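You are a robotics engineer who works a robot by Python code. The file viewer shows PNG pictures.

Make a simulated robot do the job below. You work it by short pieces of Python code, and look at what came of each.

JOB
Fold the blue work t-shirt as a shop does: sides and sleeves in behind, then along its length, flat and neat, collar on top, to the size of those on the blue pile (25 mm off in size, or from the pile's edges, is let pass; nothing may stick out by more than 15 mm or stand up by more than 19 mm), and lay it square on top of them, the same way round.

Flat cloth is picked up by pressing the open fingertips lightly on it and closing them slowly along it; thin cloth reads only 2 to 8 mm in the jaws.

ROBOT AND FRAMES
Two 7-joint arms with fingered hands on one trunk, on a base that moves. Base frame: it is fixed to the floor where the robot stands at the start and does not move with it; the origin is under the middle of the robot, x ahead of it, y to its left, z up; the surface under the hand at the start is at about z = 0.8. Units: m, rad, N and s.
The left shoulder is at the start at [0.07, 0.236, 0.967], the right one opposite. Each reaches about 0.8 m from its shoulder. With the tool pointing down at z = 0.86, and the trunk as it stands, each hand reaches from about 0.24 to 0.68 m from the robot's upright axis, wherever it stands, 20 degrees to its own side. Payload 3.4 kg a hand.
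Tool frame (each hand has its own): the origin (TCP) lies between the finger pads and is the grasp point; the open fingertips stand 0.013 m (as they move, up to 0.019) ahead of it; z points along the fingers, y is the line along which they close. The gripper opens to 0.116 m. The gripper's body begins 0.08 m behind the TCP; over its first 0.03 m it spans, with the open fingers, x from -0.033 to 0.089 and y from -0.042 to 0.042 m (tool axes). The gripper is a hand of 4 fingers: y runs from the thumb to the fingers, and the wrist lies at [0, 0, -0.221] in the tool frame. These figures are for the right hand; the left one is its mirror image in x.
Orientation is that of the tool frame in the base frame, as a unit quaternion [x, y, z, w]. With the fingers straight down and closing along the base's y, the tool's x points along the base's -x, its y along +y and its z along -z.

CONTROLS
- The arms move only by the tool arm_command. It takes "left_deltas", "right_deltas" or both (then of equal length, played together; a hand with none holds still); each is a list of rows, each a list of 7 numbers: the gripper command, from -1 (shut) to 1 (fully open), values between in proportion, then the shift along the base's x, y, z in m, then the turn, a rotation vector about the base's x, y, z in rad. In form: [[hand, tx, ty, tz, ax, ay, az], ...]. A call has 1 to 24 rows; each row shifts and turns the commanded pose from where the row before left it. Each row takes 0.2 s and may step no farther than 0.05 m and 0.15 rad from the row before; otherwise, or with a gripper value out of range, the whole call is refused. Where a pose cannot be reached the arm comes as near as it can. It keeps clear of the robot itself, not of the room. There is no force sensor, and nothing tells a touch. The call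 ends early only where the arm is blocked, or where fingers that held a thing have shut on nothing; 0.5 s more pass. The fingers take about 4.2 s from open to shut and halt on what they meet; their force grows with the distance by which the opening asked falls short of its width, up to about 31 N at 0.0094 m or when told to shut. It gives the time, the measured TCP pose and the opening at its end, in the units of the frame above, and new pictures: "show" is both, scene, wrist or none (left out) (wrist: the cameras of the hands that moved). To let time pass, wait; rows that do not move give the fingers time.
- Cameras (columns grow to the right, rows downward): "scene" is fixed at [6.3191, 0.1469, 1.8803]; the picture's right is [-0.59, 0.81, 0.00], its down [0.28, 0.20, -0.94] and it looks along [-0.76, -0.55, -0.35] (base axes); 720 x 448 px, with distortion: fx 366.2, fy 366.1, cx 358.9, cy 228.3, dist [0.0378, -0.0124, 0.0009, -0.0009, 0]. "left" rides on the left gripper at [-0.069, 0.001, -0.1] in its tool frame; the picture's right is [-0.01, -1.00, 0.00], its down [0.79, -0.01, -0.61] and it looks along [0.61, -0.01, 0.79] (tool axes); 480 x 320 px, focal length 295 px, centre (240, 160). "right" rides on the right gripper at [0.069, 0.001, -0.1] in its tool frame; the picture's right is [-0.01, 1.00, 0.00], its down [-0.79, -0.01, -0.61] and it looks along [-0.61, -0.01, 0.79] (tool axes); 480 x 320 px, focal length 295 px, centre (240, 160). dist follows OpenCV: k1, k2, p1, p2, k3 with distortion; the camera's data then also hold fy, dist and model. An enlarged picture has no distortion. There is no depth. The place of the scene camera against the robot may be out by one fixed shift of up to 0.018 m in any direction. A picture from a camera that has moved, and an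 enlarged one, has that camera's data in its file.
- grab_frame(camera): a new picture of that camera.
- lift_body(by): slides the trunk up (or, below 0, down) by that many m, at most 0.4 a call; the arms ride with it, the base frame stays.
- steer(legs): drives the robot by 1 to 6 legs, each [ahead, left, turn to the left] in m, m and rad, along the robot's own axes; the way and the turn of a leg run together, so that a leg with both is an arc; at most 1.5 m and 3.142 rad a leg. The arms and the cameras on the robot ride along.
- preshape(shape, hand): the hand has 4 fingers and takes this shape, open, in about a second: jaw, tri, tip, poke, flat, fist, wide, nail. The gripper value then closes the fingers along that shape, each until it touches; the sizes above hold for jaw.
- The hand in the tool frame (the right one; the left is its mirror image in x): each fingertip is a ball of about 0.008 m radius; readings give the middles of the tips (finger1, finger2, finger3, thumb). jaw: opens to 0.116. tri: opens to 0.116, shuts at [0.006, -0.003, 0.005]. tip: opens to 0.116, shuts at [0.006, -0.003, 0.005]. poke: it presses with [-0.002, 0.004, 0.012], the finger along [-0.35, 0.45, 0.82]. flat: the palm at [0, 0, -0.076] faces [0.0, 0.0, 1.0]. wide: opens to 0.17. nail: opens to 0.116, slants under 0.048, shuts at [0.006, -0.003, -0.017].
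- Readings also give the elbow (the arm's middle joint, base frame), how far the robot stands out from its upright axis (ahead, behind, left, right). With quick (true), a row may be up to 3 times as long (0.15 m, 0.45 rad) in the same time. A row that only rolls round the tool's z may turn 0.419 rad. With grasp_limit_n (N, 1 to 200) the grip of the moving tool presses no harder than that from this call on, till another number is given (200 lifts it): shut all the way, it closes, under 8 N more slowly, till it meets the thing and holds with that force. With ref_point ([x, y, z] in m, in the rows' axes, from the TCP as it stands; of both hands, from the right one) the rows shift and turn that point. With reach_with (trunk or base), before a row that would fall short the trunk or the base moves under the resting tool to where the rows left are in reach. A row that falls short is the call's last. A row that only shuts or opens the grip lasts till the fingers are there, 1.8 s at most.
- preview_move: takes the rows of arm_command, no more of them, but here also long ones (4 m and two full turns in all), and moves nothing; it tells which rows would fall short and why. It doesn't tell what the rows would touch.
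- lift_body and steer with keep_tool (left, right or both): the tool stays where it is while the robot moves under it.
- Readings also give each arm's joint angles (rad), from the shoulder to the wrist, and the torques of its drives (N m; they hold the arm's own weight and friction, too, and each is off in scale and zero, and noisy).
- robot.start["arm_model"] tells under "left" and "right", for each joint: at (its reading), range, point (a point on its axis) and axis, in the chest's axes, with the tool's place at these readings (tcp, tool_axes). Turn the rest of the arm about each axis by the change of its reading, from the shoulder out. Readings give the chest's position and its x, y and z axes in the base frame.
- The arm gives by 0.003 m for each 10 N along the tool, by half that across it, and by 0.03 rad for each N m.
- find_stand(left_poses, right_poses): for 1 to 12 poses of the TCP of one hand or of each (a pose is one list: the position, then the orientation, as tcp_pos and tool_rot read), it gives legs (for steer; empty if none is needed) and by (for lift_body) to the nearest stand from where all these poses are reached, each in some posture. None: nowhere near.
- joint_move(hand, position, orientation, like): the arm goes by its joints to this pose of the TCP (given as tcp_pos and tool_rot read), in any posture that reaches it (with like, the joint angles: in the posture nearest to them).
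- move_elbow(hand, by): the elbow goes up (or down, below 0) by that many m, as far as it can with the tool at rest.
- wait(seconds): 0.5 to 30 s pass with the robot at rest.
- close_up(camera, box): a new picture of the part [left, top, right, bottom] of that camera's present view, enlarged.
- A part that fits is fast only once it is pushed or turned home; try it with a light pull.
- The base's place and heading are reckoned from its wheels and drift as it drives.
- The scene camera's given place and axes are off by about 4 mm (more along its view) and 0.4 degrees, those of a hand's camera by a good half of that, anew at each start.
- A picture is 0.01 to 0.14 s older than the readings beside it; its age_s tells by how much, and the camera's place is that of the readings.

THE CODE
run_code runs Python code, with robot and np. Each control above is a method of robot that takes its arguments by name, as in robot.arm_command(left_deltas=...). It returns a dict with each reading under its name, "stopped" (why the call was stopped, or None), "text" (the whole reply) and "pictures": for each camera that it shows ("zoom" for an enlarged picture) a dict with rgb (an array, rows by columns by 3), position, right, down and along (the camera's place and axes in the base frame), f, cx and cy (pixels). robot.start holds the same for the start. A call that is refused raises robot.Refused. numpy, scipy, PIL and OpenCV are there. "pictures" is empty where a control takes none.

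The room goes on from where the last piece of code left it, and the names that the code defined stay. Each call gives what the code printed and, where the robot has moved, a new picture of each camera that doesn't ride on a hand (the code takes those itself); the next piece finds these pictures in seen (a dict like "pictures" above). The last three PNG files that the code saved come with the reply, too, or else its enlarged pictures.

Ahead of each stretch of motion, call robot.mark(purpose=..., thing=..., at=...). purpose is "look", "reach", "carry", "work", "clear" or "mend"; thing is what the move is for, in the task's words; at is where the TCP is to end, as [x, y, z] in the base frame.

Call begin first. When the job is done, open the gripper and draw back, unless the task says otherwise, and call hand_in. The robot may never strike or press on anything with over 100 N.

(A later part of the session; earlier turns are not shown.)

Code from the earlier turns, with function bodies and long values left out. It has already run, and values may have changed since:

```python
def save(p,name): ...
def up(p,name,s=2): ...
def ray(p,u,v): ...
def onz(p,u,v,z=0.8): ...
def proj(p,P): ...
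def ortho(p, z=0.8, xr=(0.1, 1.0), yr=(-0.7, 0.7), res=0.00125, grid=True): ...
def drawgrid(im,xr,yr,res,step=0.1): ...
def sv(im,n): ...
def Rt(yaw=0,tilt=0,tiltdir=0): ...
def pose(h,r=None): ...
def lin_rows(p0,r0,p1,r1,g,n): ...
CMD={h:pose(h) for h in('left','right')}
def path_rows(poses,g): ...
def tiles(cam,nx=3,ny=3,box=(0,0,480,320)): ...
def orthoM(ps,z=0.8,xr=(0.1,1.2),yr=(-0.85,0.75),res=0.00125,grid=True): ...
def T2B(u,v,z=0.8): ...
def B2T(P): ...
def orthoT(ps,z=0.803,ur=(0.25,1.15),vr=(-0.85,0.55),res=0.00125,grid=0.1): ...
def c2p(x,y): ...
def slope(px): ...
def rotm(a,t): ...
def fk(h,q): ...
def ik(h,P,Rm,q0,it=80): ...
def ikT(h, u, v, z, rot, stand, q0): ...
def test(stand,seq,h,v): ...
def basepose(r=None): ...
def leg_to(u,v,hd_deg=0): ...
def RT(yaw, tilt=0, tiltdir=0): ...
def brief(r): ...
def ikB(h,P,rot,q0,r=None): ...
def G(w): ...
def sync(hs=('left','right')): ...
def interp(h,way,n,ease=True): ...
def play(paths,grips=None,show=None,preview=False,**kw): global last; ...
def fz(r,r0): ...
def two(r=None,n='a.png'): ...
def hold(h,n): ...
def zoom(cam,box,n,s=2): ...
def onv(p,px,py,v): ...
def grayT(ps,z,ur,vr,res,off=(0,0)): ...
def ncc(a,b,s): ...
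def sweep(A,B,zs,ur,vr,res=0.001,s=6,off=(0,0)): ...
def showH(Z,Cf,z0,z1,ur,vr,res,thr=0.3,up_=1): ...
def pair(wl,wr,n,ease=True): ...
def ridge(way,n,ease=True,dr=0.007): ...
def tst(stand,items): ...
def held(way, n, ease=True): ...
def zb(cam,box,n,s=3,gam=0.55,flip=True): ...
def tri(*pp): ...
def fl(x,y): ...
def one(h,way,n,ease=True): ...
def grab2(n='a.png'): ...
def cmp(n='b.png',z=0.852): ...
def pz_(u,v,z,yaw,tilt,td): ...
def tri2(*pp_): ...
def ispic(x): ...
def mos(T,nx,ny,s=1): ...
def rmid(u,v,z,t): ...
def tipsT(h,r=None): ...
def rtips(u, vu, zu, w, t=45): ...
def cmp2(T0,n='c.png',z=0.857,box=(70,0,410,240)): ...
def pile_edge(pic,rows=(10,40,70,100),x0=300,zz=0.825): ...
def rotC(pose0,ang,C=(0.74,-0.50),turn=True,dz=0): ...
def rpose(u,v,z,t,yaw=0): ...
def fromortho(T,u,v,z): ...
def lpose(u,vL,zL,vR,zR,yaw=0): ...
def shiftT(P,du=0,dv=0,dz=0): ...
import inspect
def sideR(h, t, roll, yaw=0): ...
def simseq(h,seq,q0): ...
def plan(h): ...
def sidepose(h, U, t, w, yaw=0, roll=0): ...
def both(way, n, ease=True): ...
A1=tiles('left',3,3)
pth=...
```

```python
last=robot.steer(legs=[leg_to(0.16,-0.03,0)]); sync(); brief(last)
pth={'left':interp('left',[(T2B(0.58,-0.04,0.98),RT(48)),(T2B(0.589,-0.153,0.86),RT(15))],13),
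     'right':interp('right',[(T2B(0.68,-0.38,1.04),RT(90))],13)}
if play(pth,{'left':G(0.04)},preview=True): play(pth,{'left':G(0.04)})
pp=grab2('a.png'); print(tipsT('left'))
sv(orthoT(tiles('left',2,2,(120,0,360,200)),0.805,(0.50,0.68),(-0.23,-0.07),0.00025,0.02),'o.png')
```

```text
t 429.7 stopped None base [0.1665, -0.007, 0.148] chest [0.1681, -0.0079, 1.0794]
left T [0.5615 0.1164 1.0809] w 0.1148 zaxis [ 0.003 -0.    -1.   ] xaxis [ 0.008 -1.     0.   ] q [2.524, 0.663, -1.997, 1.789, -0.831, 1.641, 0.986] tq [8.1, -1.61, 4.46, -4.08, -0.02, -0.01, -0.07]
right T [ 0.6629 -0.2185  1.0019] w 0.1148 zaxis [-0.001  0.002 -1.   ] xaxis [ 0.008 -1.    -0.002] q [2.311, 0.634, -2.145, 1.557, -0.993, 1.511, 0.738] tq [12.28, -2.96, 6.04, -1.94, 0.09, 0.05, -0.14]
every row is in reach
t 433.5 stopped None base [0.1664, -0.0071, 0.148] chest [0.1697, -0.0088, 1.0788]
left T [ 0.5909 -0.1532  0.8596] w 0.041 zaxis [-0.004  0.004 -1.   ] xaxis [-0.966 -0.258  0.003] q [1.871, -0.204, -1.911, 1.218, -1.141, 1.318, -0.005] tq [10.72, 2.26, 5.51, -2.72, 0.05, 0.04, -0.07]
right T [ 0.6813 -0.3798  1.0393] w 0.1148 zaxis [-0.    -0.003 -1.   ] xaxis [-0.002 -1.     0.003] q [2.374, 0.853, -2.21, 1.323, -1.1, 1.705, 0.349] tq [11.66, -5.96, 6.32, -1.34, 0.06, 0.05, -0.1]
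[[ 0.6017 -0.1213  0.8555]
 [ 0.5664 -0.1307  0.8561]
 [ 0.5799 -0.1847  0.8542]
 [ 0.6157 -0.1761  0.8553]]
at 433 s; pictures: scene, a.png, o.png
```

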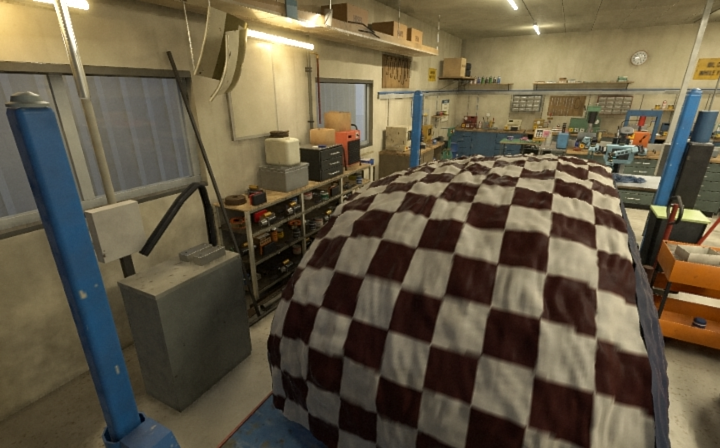

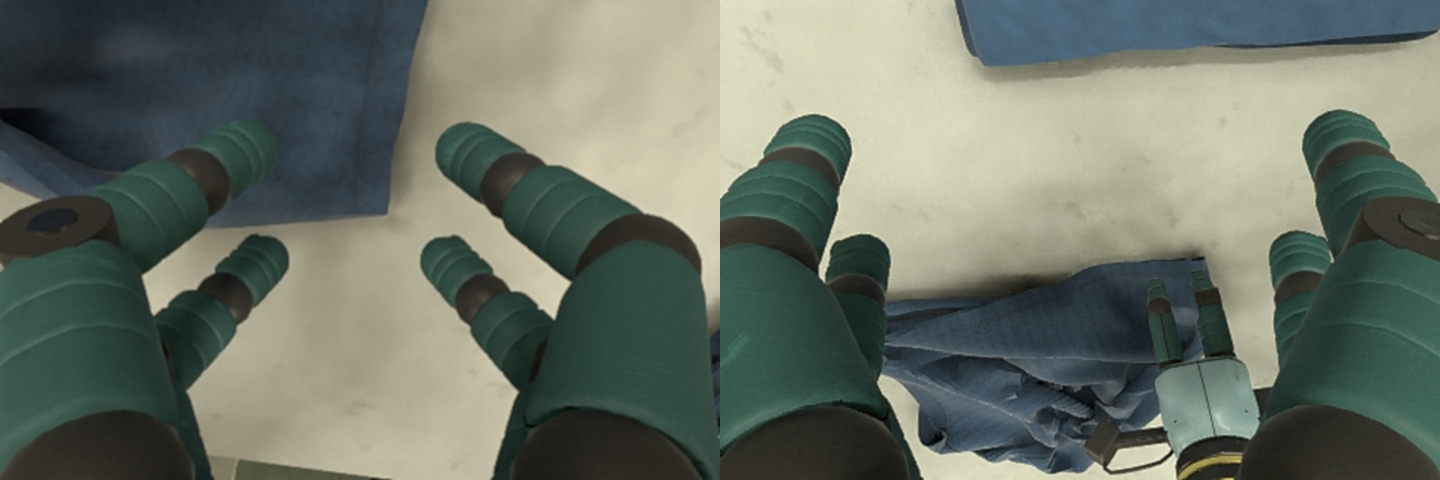

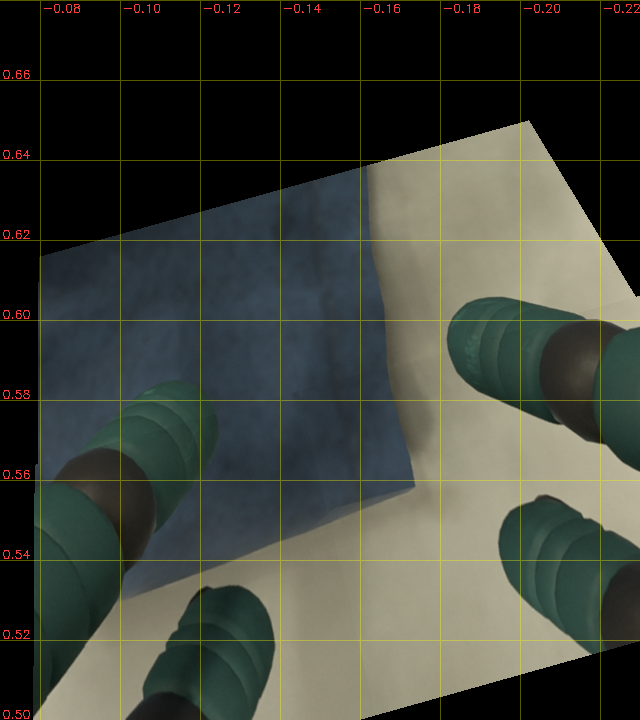

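```python
r0=last
play({'left':interp('left',[(T2B(0.587,-0.146,0.814),RT(11))],5)})
print(fz(last,r0)); print(tipsT('left'))
p1=robot.grab_frame(camera='left')['pictures']['left']; up(p1,'l.png',2)
```

```text
t 434.9 stopped None base [0.1664, -0.0071, 0.148] chest [0.1691, -0.0088, 1.079]
left T [ 0.5883 -0.1461  0.8159] w 0.041 zaxis [-0.006  0.006 -1.   ] xaxis [-0.981 -0.193  0.005] q [1.798, -0.197, -1.967, 1.246, -1.199, 1.244, -0.052] tq [9.27, 0.96, 4.21, -1.91, 0.15, -0.14, 0.0]
right T [ 0.6808 -0.3796  1.0396] w 0.1148 zaxis [ 0.001 -0.002 -1.   ] xaxis [-0.002 -1.     0.002] q [2.372, 0.853, -2.21, 1.323, -1.1, 1.703, 0.349] tq [11.71, -5.24, 6.19, -1.19, 0.02, -0.01, -0.14]
{'left': 4.9, 'right': 0.3}
[[ 0.6012 -0.115   0.8118]
 [ 0.5653 -0.122   0.8125]
 [ 0.5751 -0.1768  0.8105]
 [ 0.6115 -0.1705  0.8115]]
at 435 s; pictures: scene, l.png
```

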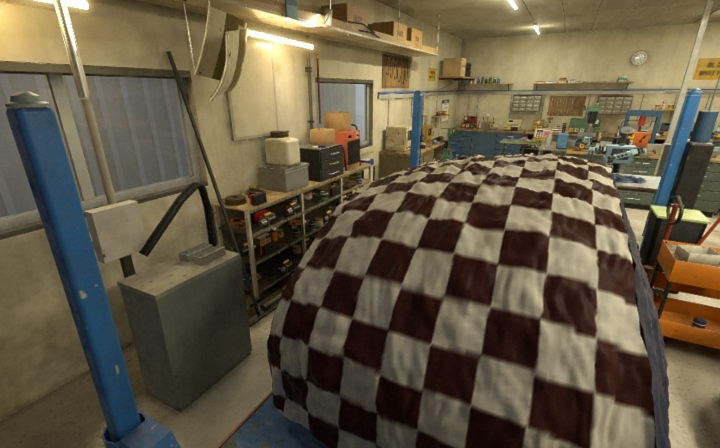

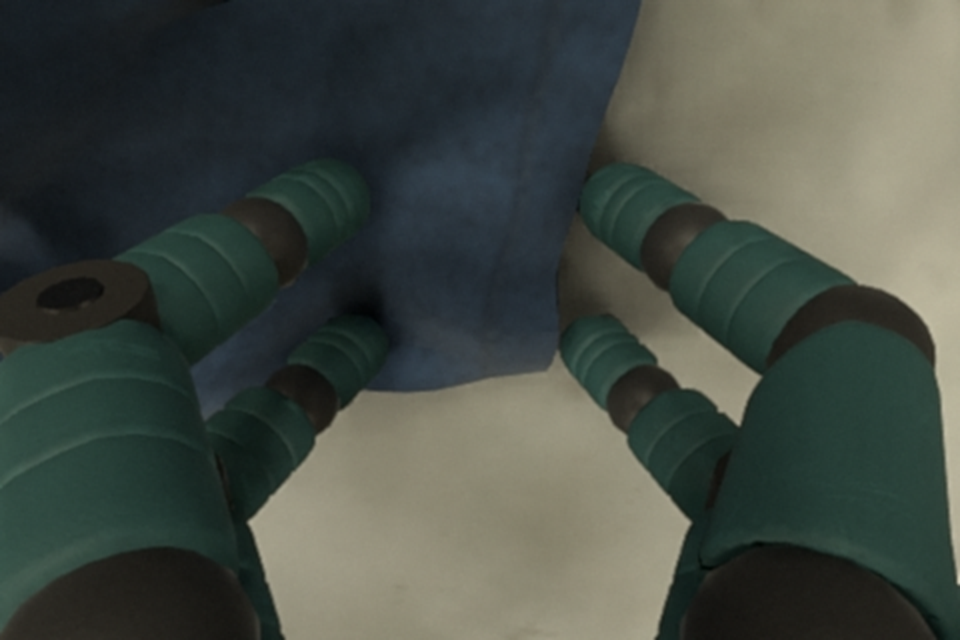

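```python
play({'left':hold('left',8)},{'left':-1})
print(last['left_fingertips'])
play({'left':interp('left',[shiftT(CMD['left'],0,0.01,0.05)],3)})
pp=grab2('a.png')
```

```text
t 438.5 stopped None base [0.1664, -0.0071, 0.148] chest [0.1691, -0.0086, 1.0789]
left T [ 0.5884 -0.1456  0.8154] w 0.0025 zaxis [-0.004  0.006 -1.   ] xaxis [-0.981 -0.193  0.003] q [1.798, -0.197, -1.969, 1.248, -1.199, 1.244, -0.051] tq [9.79, 1.27, 4.17, -1.72, 0.08, -0.27, 0.01]
right T [ 0.681  -0.3796  1.0395] w 0.1148 zaxis [-0.    -0.003 -1.   ] xaxis [-0.002 -1.     0.003] q [2.372, 0.852, -2.21, 1.321, -1.1, 1.703, 0.347] tq [12.3, -5.48, 6.15, -0.99, 0.0, 0.07, -0.11]
[[-0.0184, 0.0104, 0.0045], [0.0189, 0.0176, 0.0031], [0.0184, 0.0018, 0.0027], [-0.0184, -0.0045, 0.0047]]
t 439.7 stopped None base [0.1664, -0.0071, 0.148] chest [0.1696, -0.0088, 1.0792]
left T [ 0.5882 -0.1362  0.8638] w 0.0022 zaxis [-0.004  0.002 -1.   ] xaxis [-0.981 -0.193  0.004] q [1.901, -0.138, -1.916, 1.312, -1.138, 1.3, -0.056] tq [11.77, 2.73, 5.91, -2.37, 0.16, 0.03, 0.01]
right T [ 0.6813 -0.3798  1.0394] w 0.1148 zaxis [ 0. -0. -1.] xaxis [-0.002 -1.     0.   ] q [2.372, 0.853, -2.21, 1.323, -1.1, 1.703, 0.349] tq [12.15, -5.34, 6.22, -0.9, -0.03, 0.05, -0.09]
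at 440 s; pictures: scene, a.png
```

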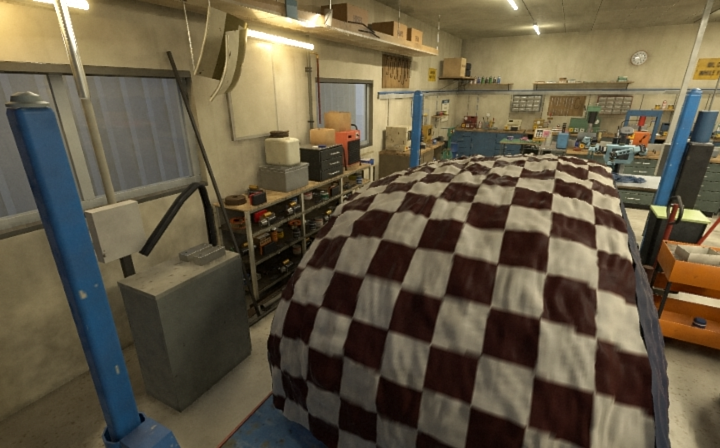

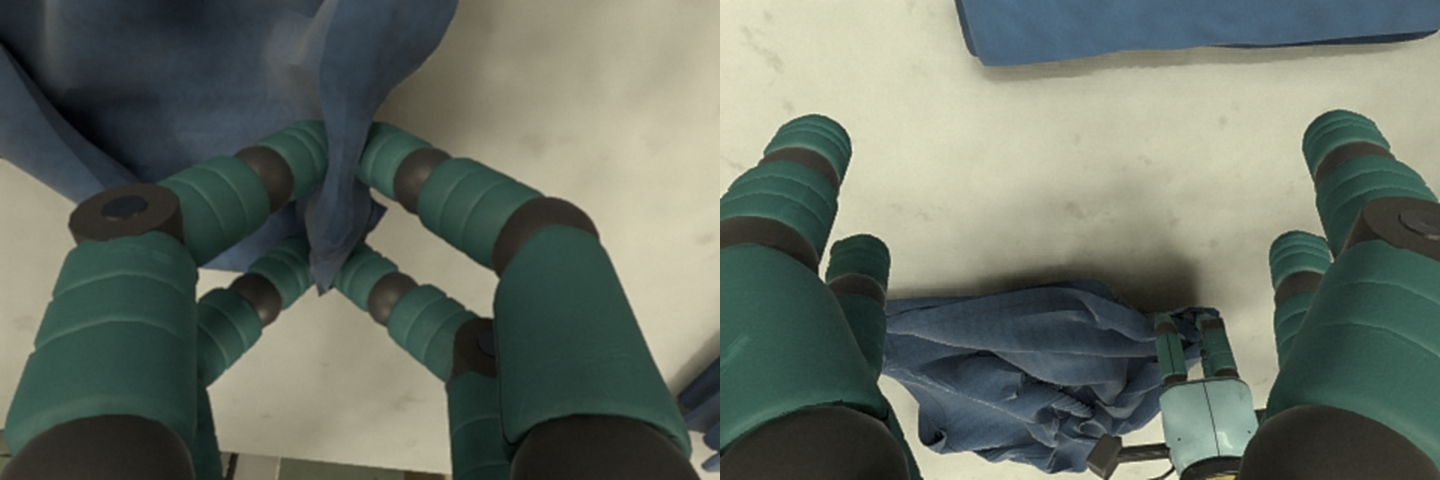

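```python
robot.mark(purpose='mend',thing='blue work t-shirt: draw the hem out',at=T2B(0.44,0.22,1.06).tolist())
pth={'left':interp('left',[(T2B(0.56,-0.03,0.99),RT(-15)),(T2B(0.50,0.12,1.07),RT(-45)),(T2B(0.44,0.22,1.06),RT(-65))],16),
     'right':interp('right',[(T2B(0.68,-0.30,1.04),RT(90)),(T2B(0.66,-0.17,1.04),RT(90))],16)}
if play(pth,preview=True): play(pth)
pp=grab2('a.png')
A2=tiles('right',3,3)
sv(orthoT(A2,0.82,(0.35,1.0),(-0.25,0.35),0.0006,0.05),'o.png')
```

```text
every row is in reach
t 444.3 stopped None base [0.1664, -0.0071, 0.148] chest [0.1687, -0.0066, 1.0796]
left T [0.441  0.2198 1.0599] w 0.0025 zaxis [ 0.001  0.002 -1.   ] xaxis [-0.419  0.908  0.001] q [2.206, 1.276, -1.424, 2.299, -0.892, 1.976, -1.539] tq [5.06, -3.3, 4.27, -3.09, 0.1, -0.07, -0.05]
right T [ 0.661  -0.1694  1.0393] w 0.1148 zaxis [-0.    -0.003 -1.   ] xaxis [-0.002 -1.     0.003] q [2.325, 0.497, -2.07, 1.456, -0.925, 1.576, 0.805] tq [13.04, -1.08, 5.78, -2.23, -0.04, 0.1, -0.1]
at 445 s; pictures: scene, a.png, o.png
```

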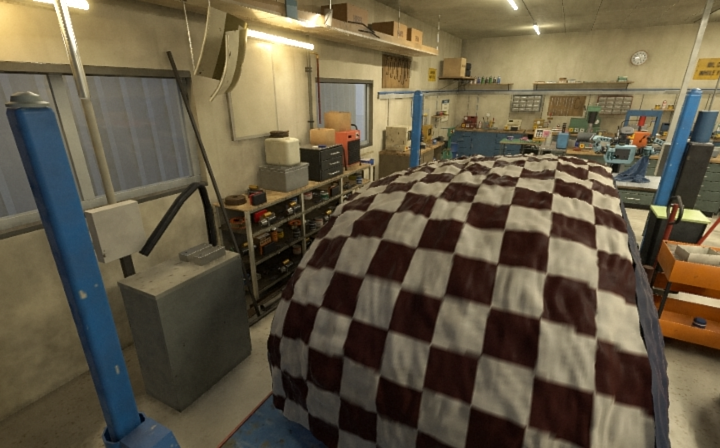

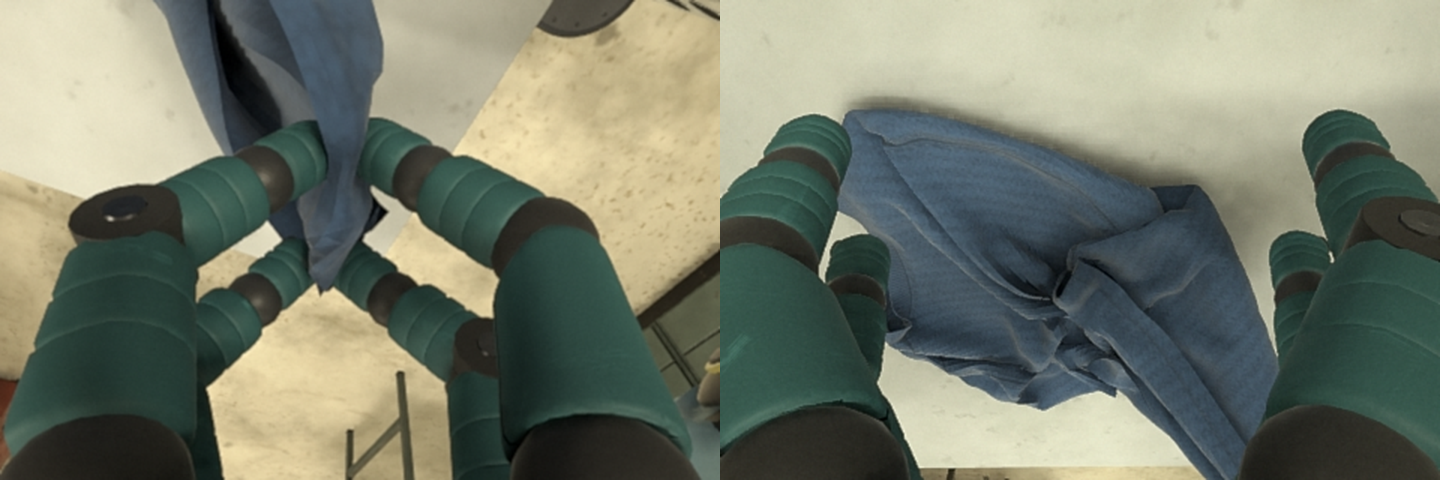

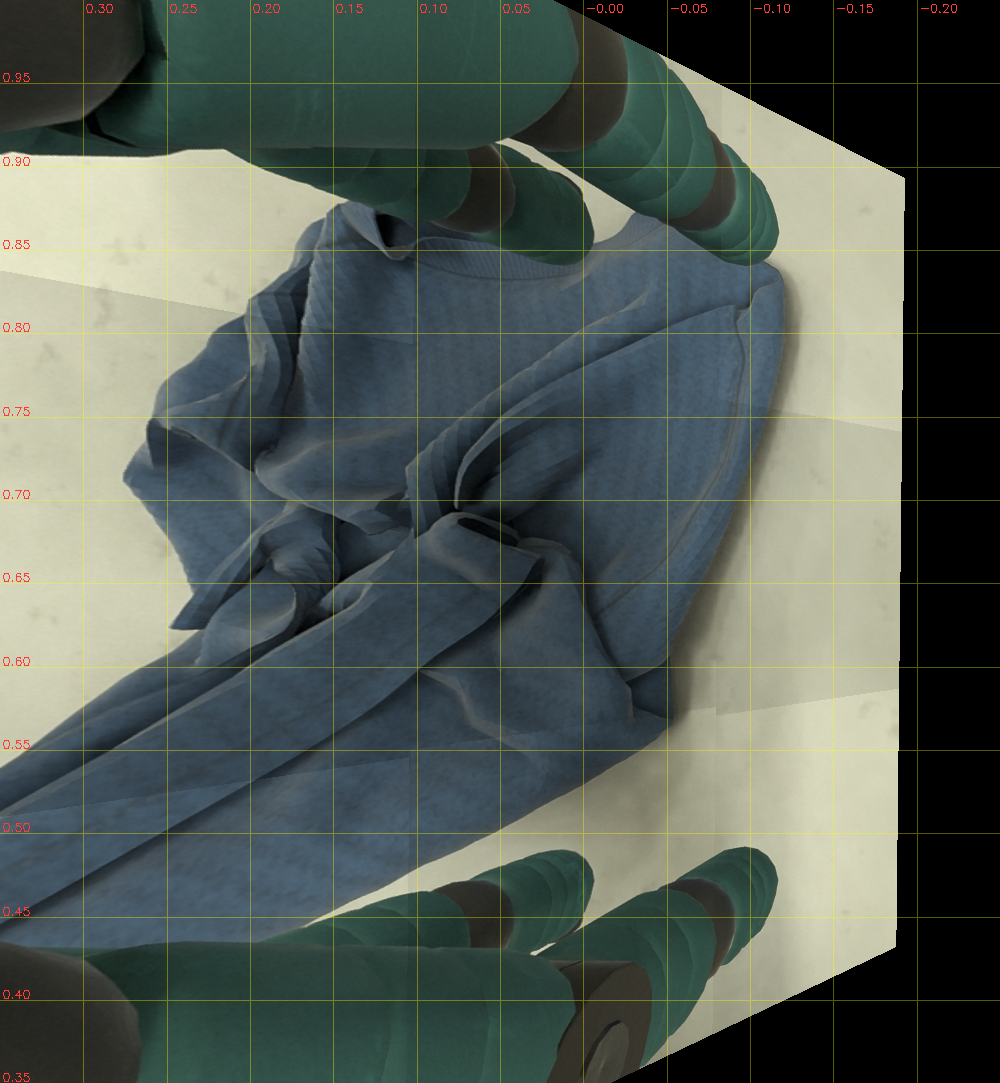

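```python
z1=zoom('right',[200,110,370,250],'z.png',2)
z2=zoom('right',[205,155,285,225],'z2.png',2)
zs_=zoom('scene',[595,140,675,195],'s.png',2)
```

```text
at 449 s; pictures: z.png, z2.png, s.png
```

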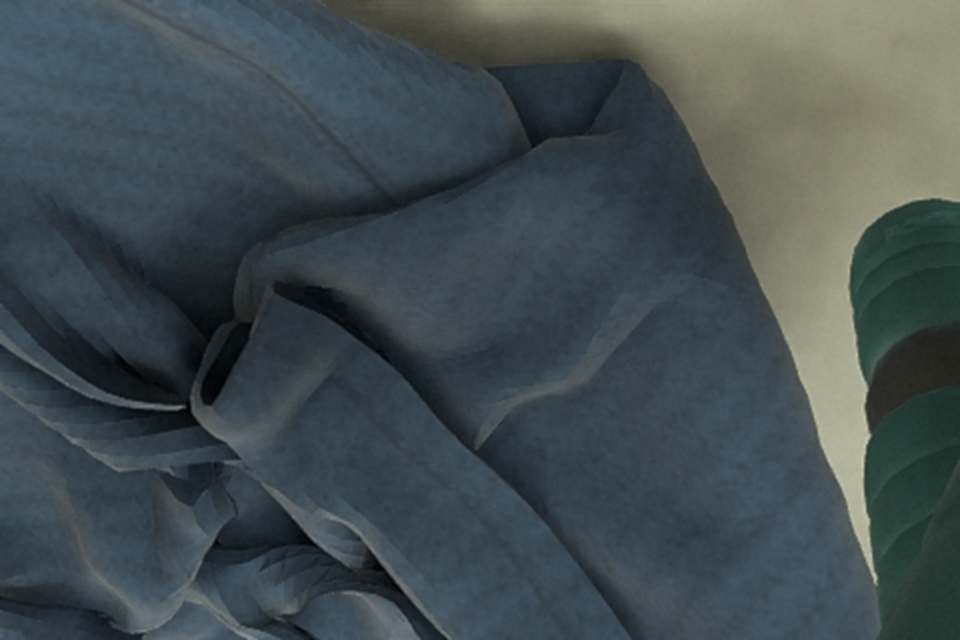

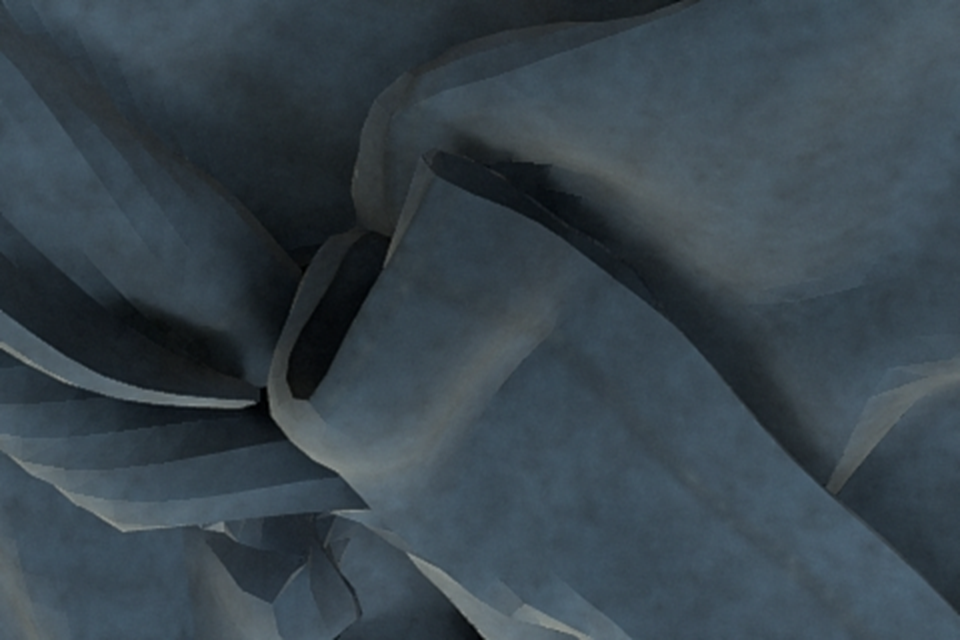

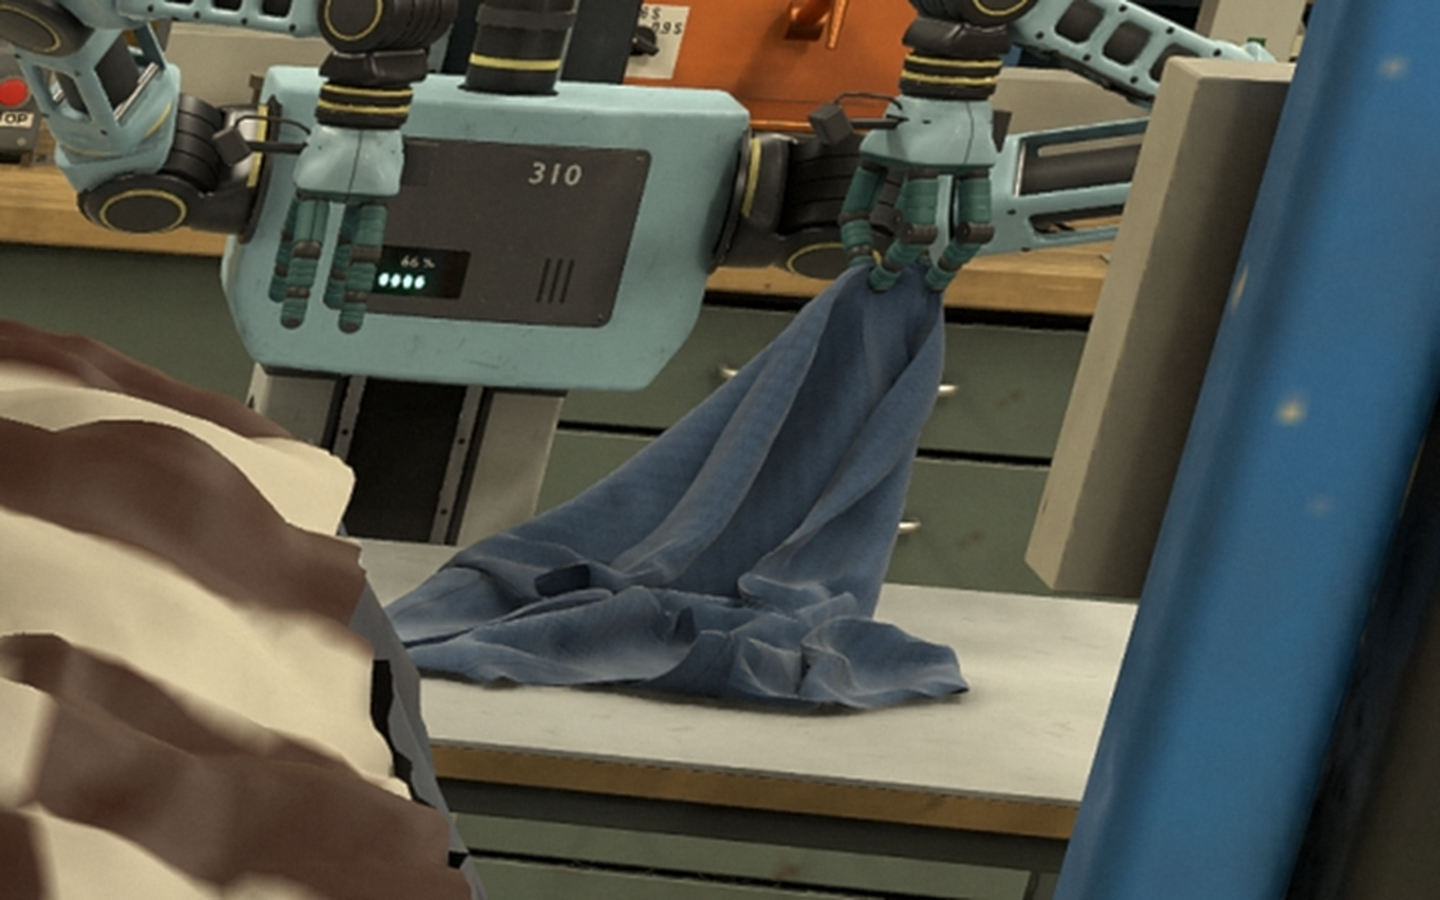

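```python
Zc=z2
robot.mark(purpose='mend',thing='blue work t-shirt: take its second hem corner',at=T2B(0.65,0.03,0.85).tolist())
pth=one('right',[(0.61,-0.03,0.905,134,40)],10)
if play(pth,{'right':G(0.04)},preview=True): play(pth,{'right':G(0.04)})
p2=robot.grab_frame(camera='right')['pictures']['right']; up(p2,'r.png',2)
print(tipsT('right'))
```

```text
every row is in reach
t 452.1 stopped None base [0.1664, -0.0071, 0.148] chest [0.1684, -0.0064, 1.0792]
left T [0.4411 0.2202 1.0593] w 0.0025 zaxis [ 0.001  0.002 -1.   ] xaxis [-0.419  0.908  0.001] q [2.204, 1.276, -1.424, 2.297, -0.894, 1.976, -1.541] tq [5.42, -3.81, 4.27, -3.18, 0.09, -0.01, -0.04]
right T [ 0.6109 -0.0295  0.9055] w 0.041 zaxis [ 0.463  0.447 -0.765] xaxis [ 0.693 -0.721 -0.002] q [2.21, 0.586, -2.192, 2.248, -2.007, 0.634, 1.171] tq [10.21, -0.41, 5.77, -1.01, -0.53, -0.3, -0.18]
[[ 0.6097 -0.0571  0.8841]
 [ 0.5845 -0.0282  0.8833]
 [ 0.6155  0.0012  0.9196]
 [ 0.6419 -0.026   0.9204]]
at 452 s; pictures: scene, r.png
```

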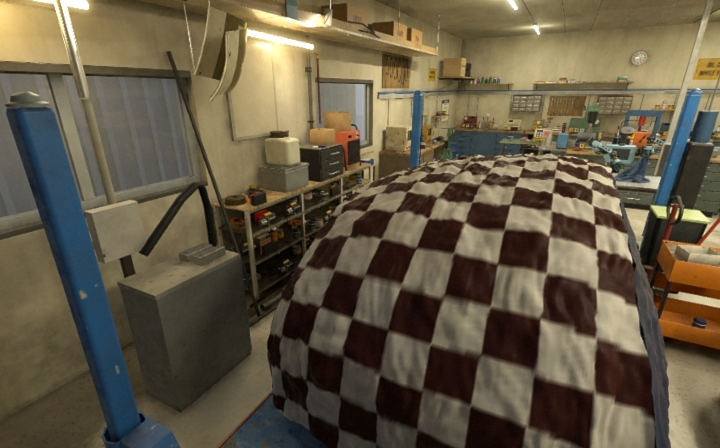

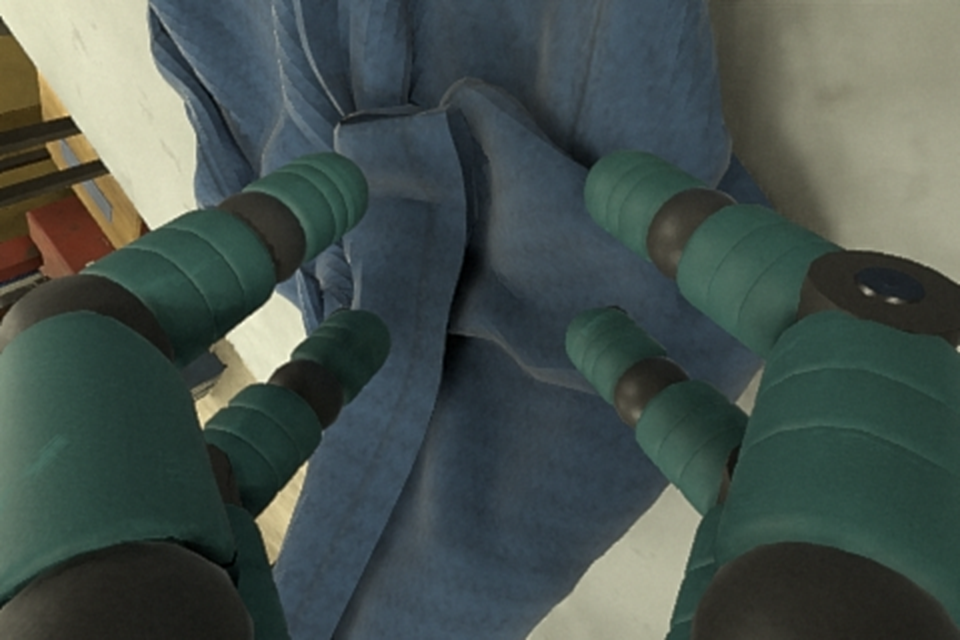

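```python
Zd=zoom('right',[150,20,300,180],'z.png',2)
B2=tiles('right',2,3,(130,0,380,260))
ur=(0.54,0.74);vr=(-0.08,0.12)
zs=np.arange(0.80,0.90,0.001)
Z,C=sweep(A2,B2,zs,ur,vr,0.0005,6)
sv(showH(Z,C,0.805,0.885,ur,vr,0.0005,0.25,2),'h.png')
sv(np.hstack([orthoT(A2,0.85,ur,vr,0.0003,0.02),orthoT(B2,0.85,ur,vr,0.0003,0.02)]),'o.png')
```

```text
at 452 s; pictures: z.png, h.png, o.png
```

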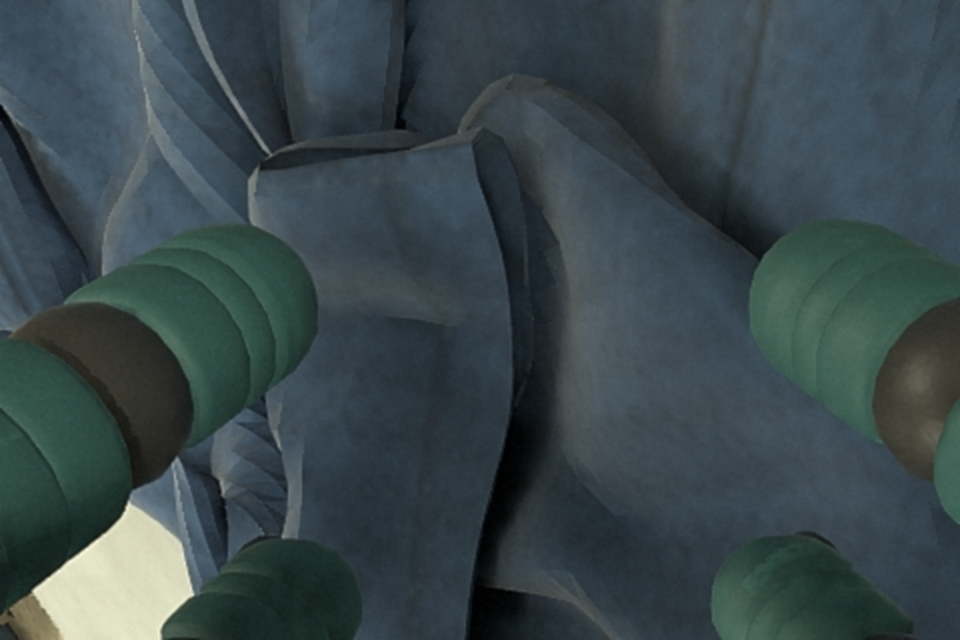

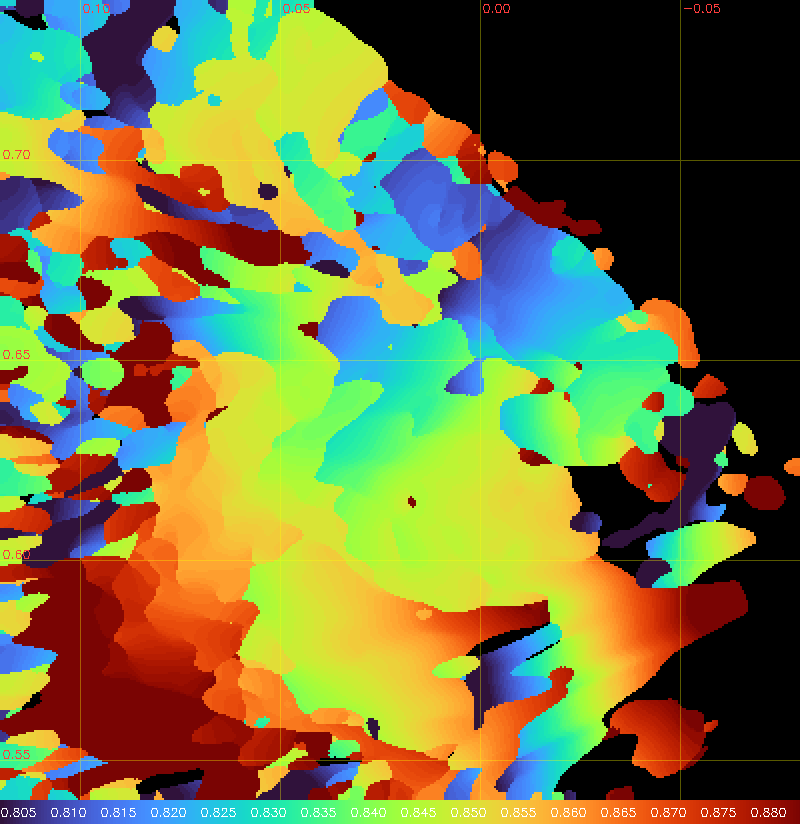

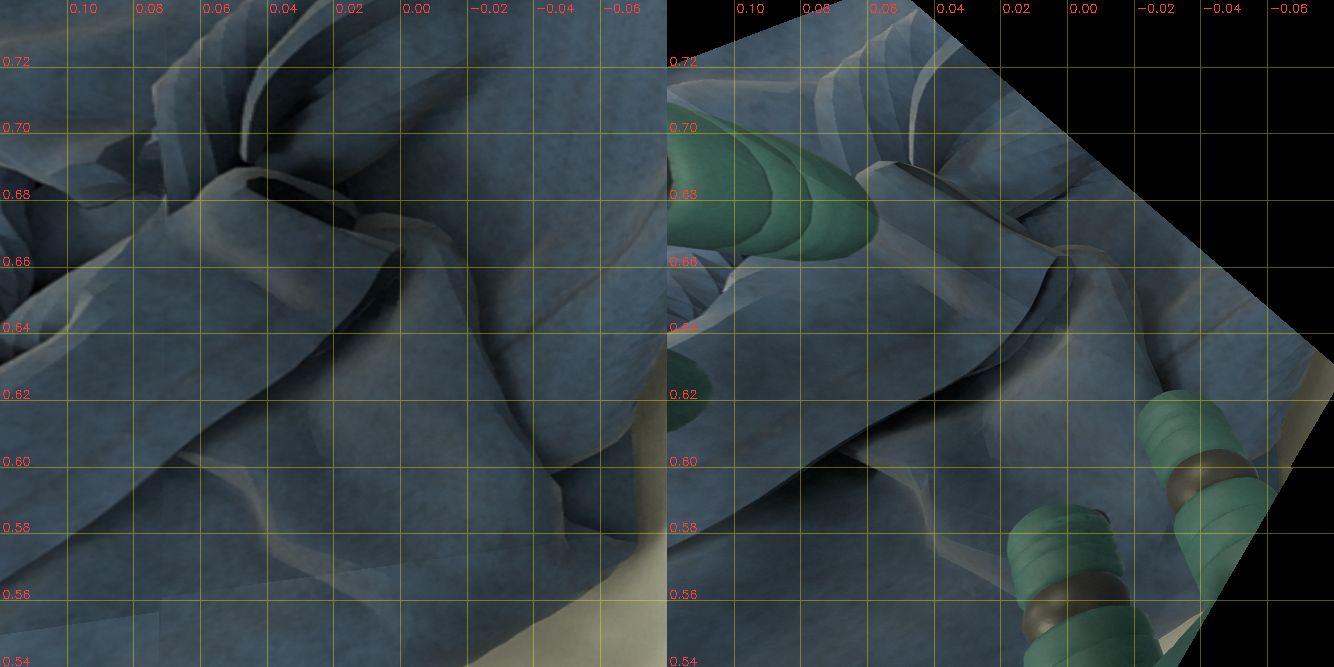

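```python
def lowpose(L,yaw,t,w):
    # L: centre between the two lower tips; fingers lean toward heading yaw-90
    q=RT(yaw,t,yaw-90); y=q.apply([0,1,0]); y=y if y[2]>0 else -y
    return (T2B(*L)+y*(w/2+0.008)-q.apply([0,0,0.005]),q)
E=np.array([0.636,0.022]); n=np.array([np.cos(np.radians(38)),np.sin(np.radians(38))])
W=[lowpose((*(E-0.02*n),0.85),128,48,0.04),lowpose((*(E-0.012*n),0.827),128,50,0.04),lowpose((*(E+0.014*n),0.829),128,50,0.04)]
play({'right':interp('right',W,8)})
print(tipsT('right'))
p2=robot.grab_frame(camera='right')['pictures']['right']; up(p2,'r.png',2)
```

```text
t 454.3 stopped None base [0.1664, -0.0071, 0.148] chest [0.1685, -0.0062, 1.0796]
left T [0.441  0.2205 1.0592] w 0.0025 zaxis [ 0.001  0.002 -1.   ] xaxis [-0.419  0.908  0.001] q [2.204, 1.278, -1.424, 2.299, -0.894, 1.976, -1.541] tq [5.4, -3.37, 4.22, -3.71, 0.15, 0.02, -0.09]
right T [0.6595 0.0396 0.8532] w 0.0403 zaxis [ 0.601  0.472 -0.645] xaxis [ 0.617 -0.787 -0.001] q [1.85, 0.353, -2.098, 2.002, -2.548, 0.766, 1.59] tq [12.44, -0.51, 6.92, 0.54, -0.73, 0.0, -0.13]
[[0.6597 0.0151 0.8281]
 [0.6366 0.046  0.8282]
 [0.665  0.068  0.8713]
 [0.6884 0.0382 0.8721]]
at 454 s; pictures: scene, r.png
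```

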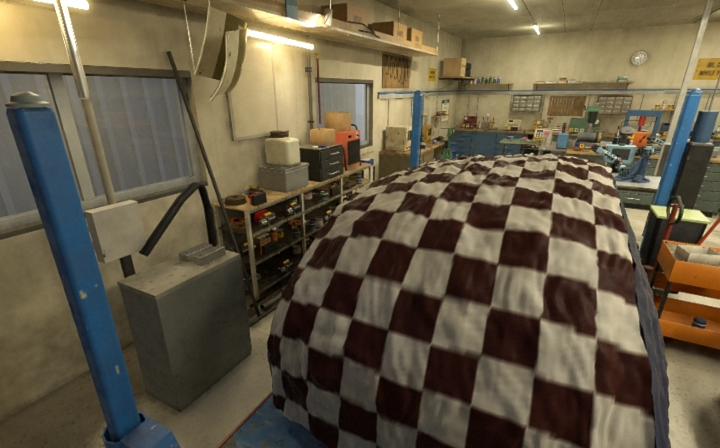

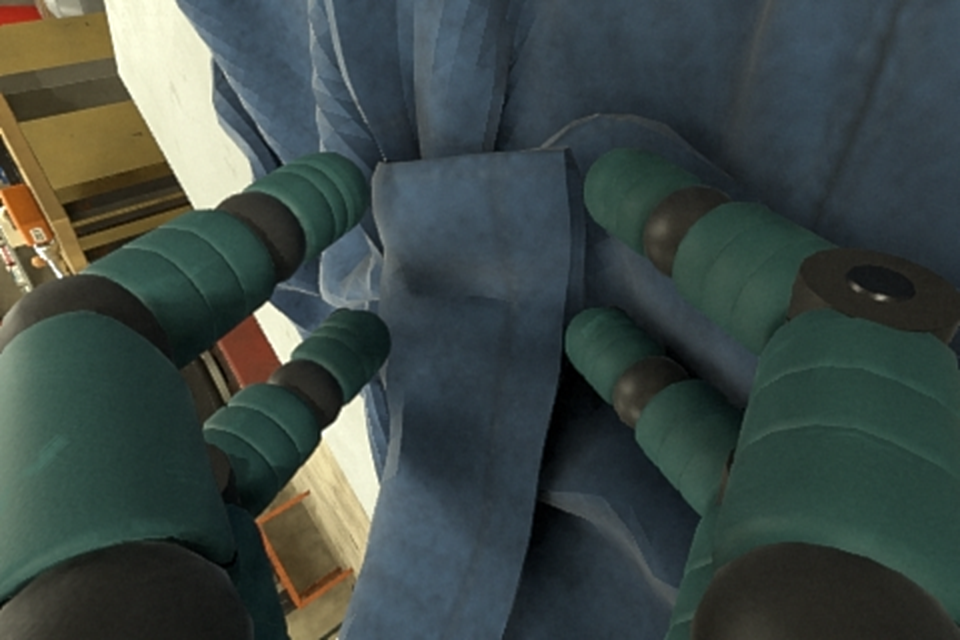

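```python
P=shiftT(CMD['right'],-0.004,-0.003,0.006)
pth=interp('right',[P],5,False)+[P]*3
play({'right':pth},{'right':-1})
play({'right':interp('right',[shiftT(P,-0.02,-0.03,0.05)],4)})
pp=grab2('a.png'); zs_=zoom('scene',[595,140,675,195],'s.png',2)
```

```text
t 456.7 stopped None base [0.1664, -0.0071, 0.148] chest [0.1685, -0.0061, 1.0796]
left T [0.4411 0.2206 1.0592] w 0.0025 zaxis [ 0.001  0.002 -1.   ] xaxis [-0.419  0.908  0.001] q [2.204, 1.278, -1.424, 2.299, -0.894, 1.976, -1.541] tq [5.48, -3.47, 4.21, -3.35, 0.14, 0.0, -0.09]
right T [0.6555 0.0364 0.8594] w 0.0 zaxis [ 0.6    0.473 -0.646] xaxis [ 0.617 -0.787 -0.003] q [1.864, 0.37, -2.093, 2.03, -2.536, 0.775, 1.585] tq [12.59, -0.29, 6.84, 0.72, -0.64, 0.09, -0.12]
t 458.2 stopped None base [0.1664, -0.0071, 0.148] chest [0.1684, -0.0063, 1.0799]
left T [0.4412 0.2204 1.0592] w 0.0025 zaxis [-0.002  0.001 -1.   ] xaxis [-0.419  0.908  0.002] q [2.204, 1.278, -1.426, 2.299, -0.895, 1.974, -1.541] tq [5.63, -3.73, 4.23, -3.21, 0.07, 0.02, -0.1]
right T [0.6356 0.0064 0.9088] w 0.0 zaxis [ 0.6    0.473 -0.646] xaxis [ 0.617 -0.787 -0.003] q [2.035, 0.506, -2.087, 2.201, -2.4, 0.777, 1.531] tq [12.13, -0.33, 6.47, 0.2, -0.55, 0.03, -0.13]
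at 458 s; pictures: scene, a.png, s.png
```

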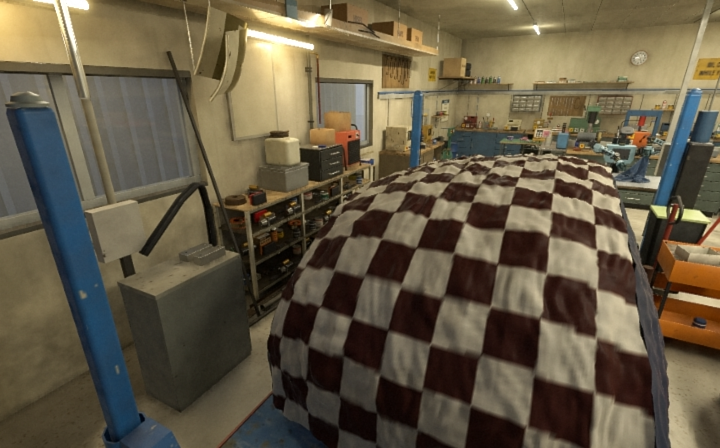

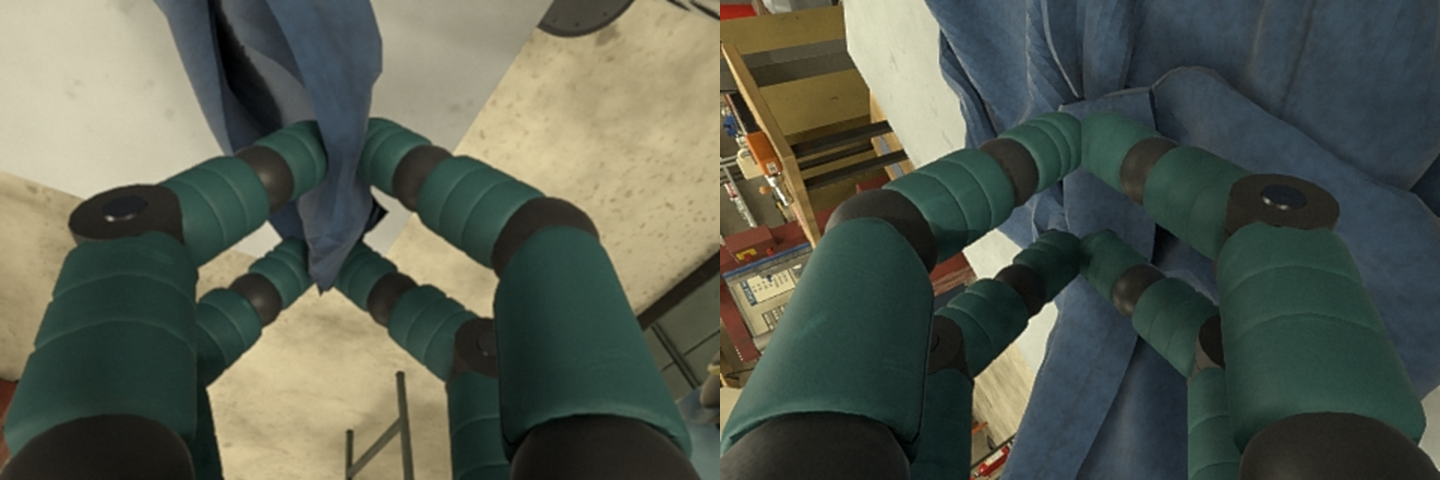

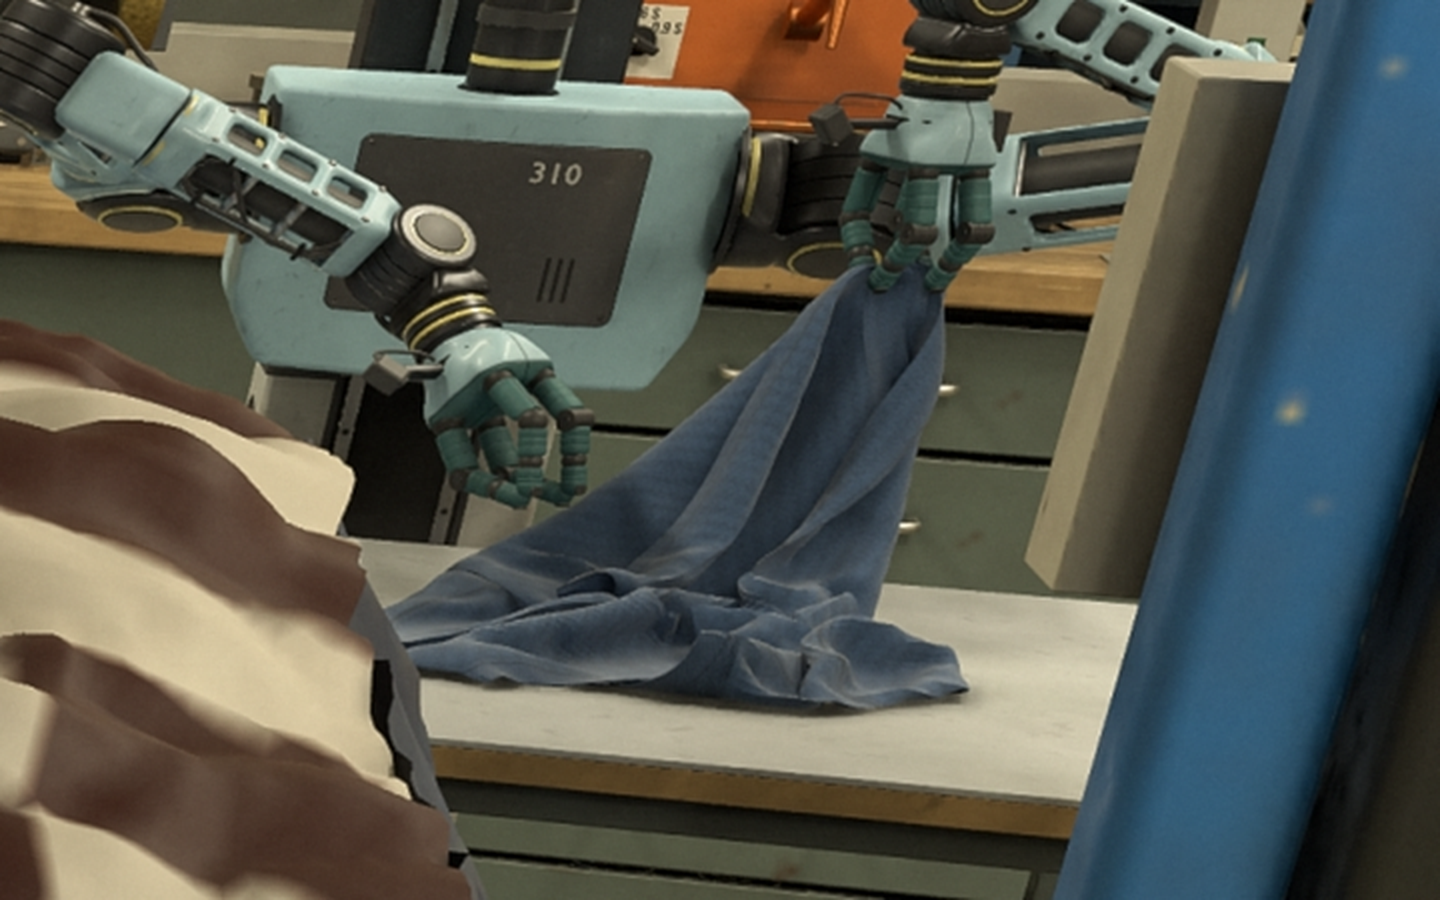

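```python
B3=tiles('right',2,3,(130,0,380,260))
play(one('right',[(0.655,0.035,0.895,128,8)],7),{'right':G(0.028)})
p2=robot.grab_frame(camera='right')['pictures']['right']; up(p2,'r.png',2)
B4=tiles('right',2,3,(130,0,380,260))
ur=(0.58,0.74);vr=(-0.04,0.12)
Z,C=sweep(B3,B4,zs,ur,vr,0.0005,6)
sv(showH(Z,C,0.805,0.885,ur,vr,0.0005,0.25,2),'h.png')
sv(np.hstack([orthoT(B3,0.838,ur,vr,0.0003,0.02),orthoT(B4,0.838,ur,vr,0.0003,0.02)]),'o.png')
```

```text
t 460.3 stopped None base [0.1664, -0.0071, 0.148] chest [0.1686, -0.0058, 1.0799]
left T [0.4411 0.2205 1.0593] w 0.0025 zaxis [ 0.001  0.002 -1.   ] xaxis [-0.419  0.908  0.001] q [2.204, 1.276, -1.424, 2.3, -0.894, 1.974, -1.539] tq [5.17, -3.41, 4.26, -3.14, 0.1, -0.01, -0.1]
right T [0.6561 0.0355 0.894 ] w 0.0295 zaxis [ 0.11   0.086 -0.99 ] xaxis [ 0.615 -0.788 -0.001] q [1.967, 0.052, -1.958, 1.363, -1.171, 1.203, 0.545] tq [14.58, 0.79, 6.06, -1.27, -0.16, -0.17, -0.05]
at 460 s; pictures: scene, r.png, h.png, o.png
```

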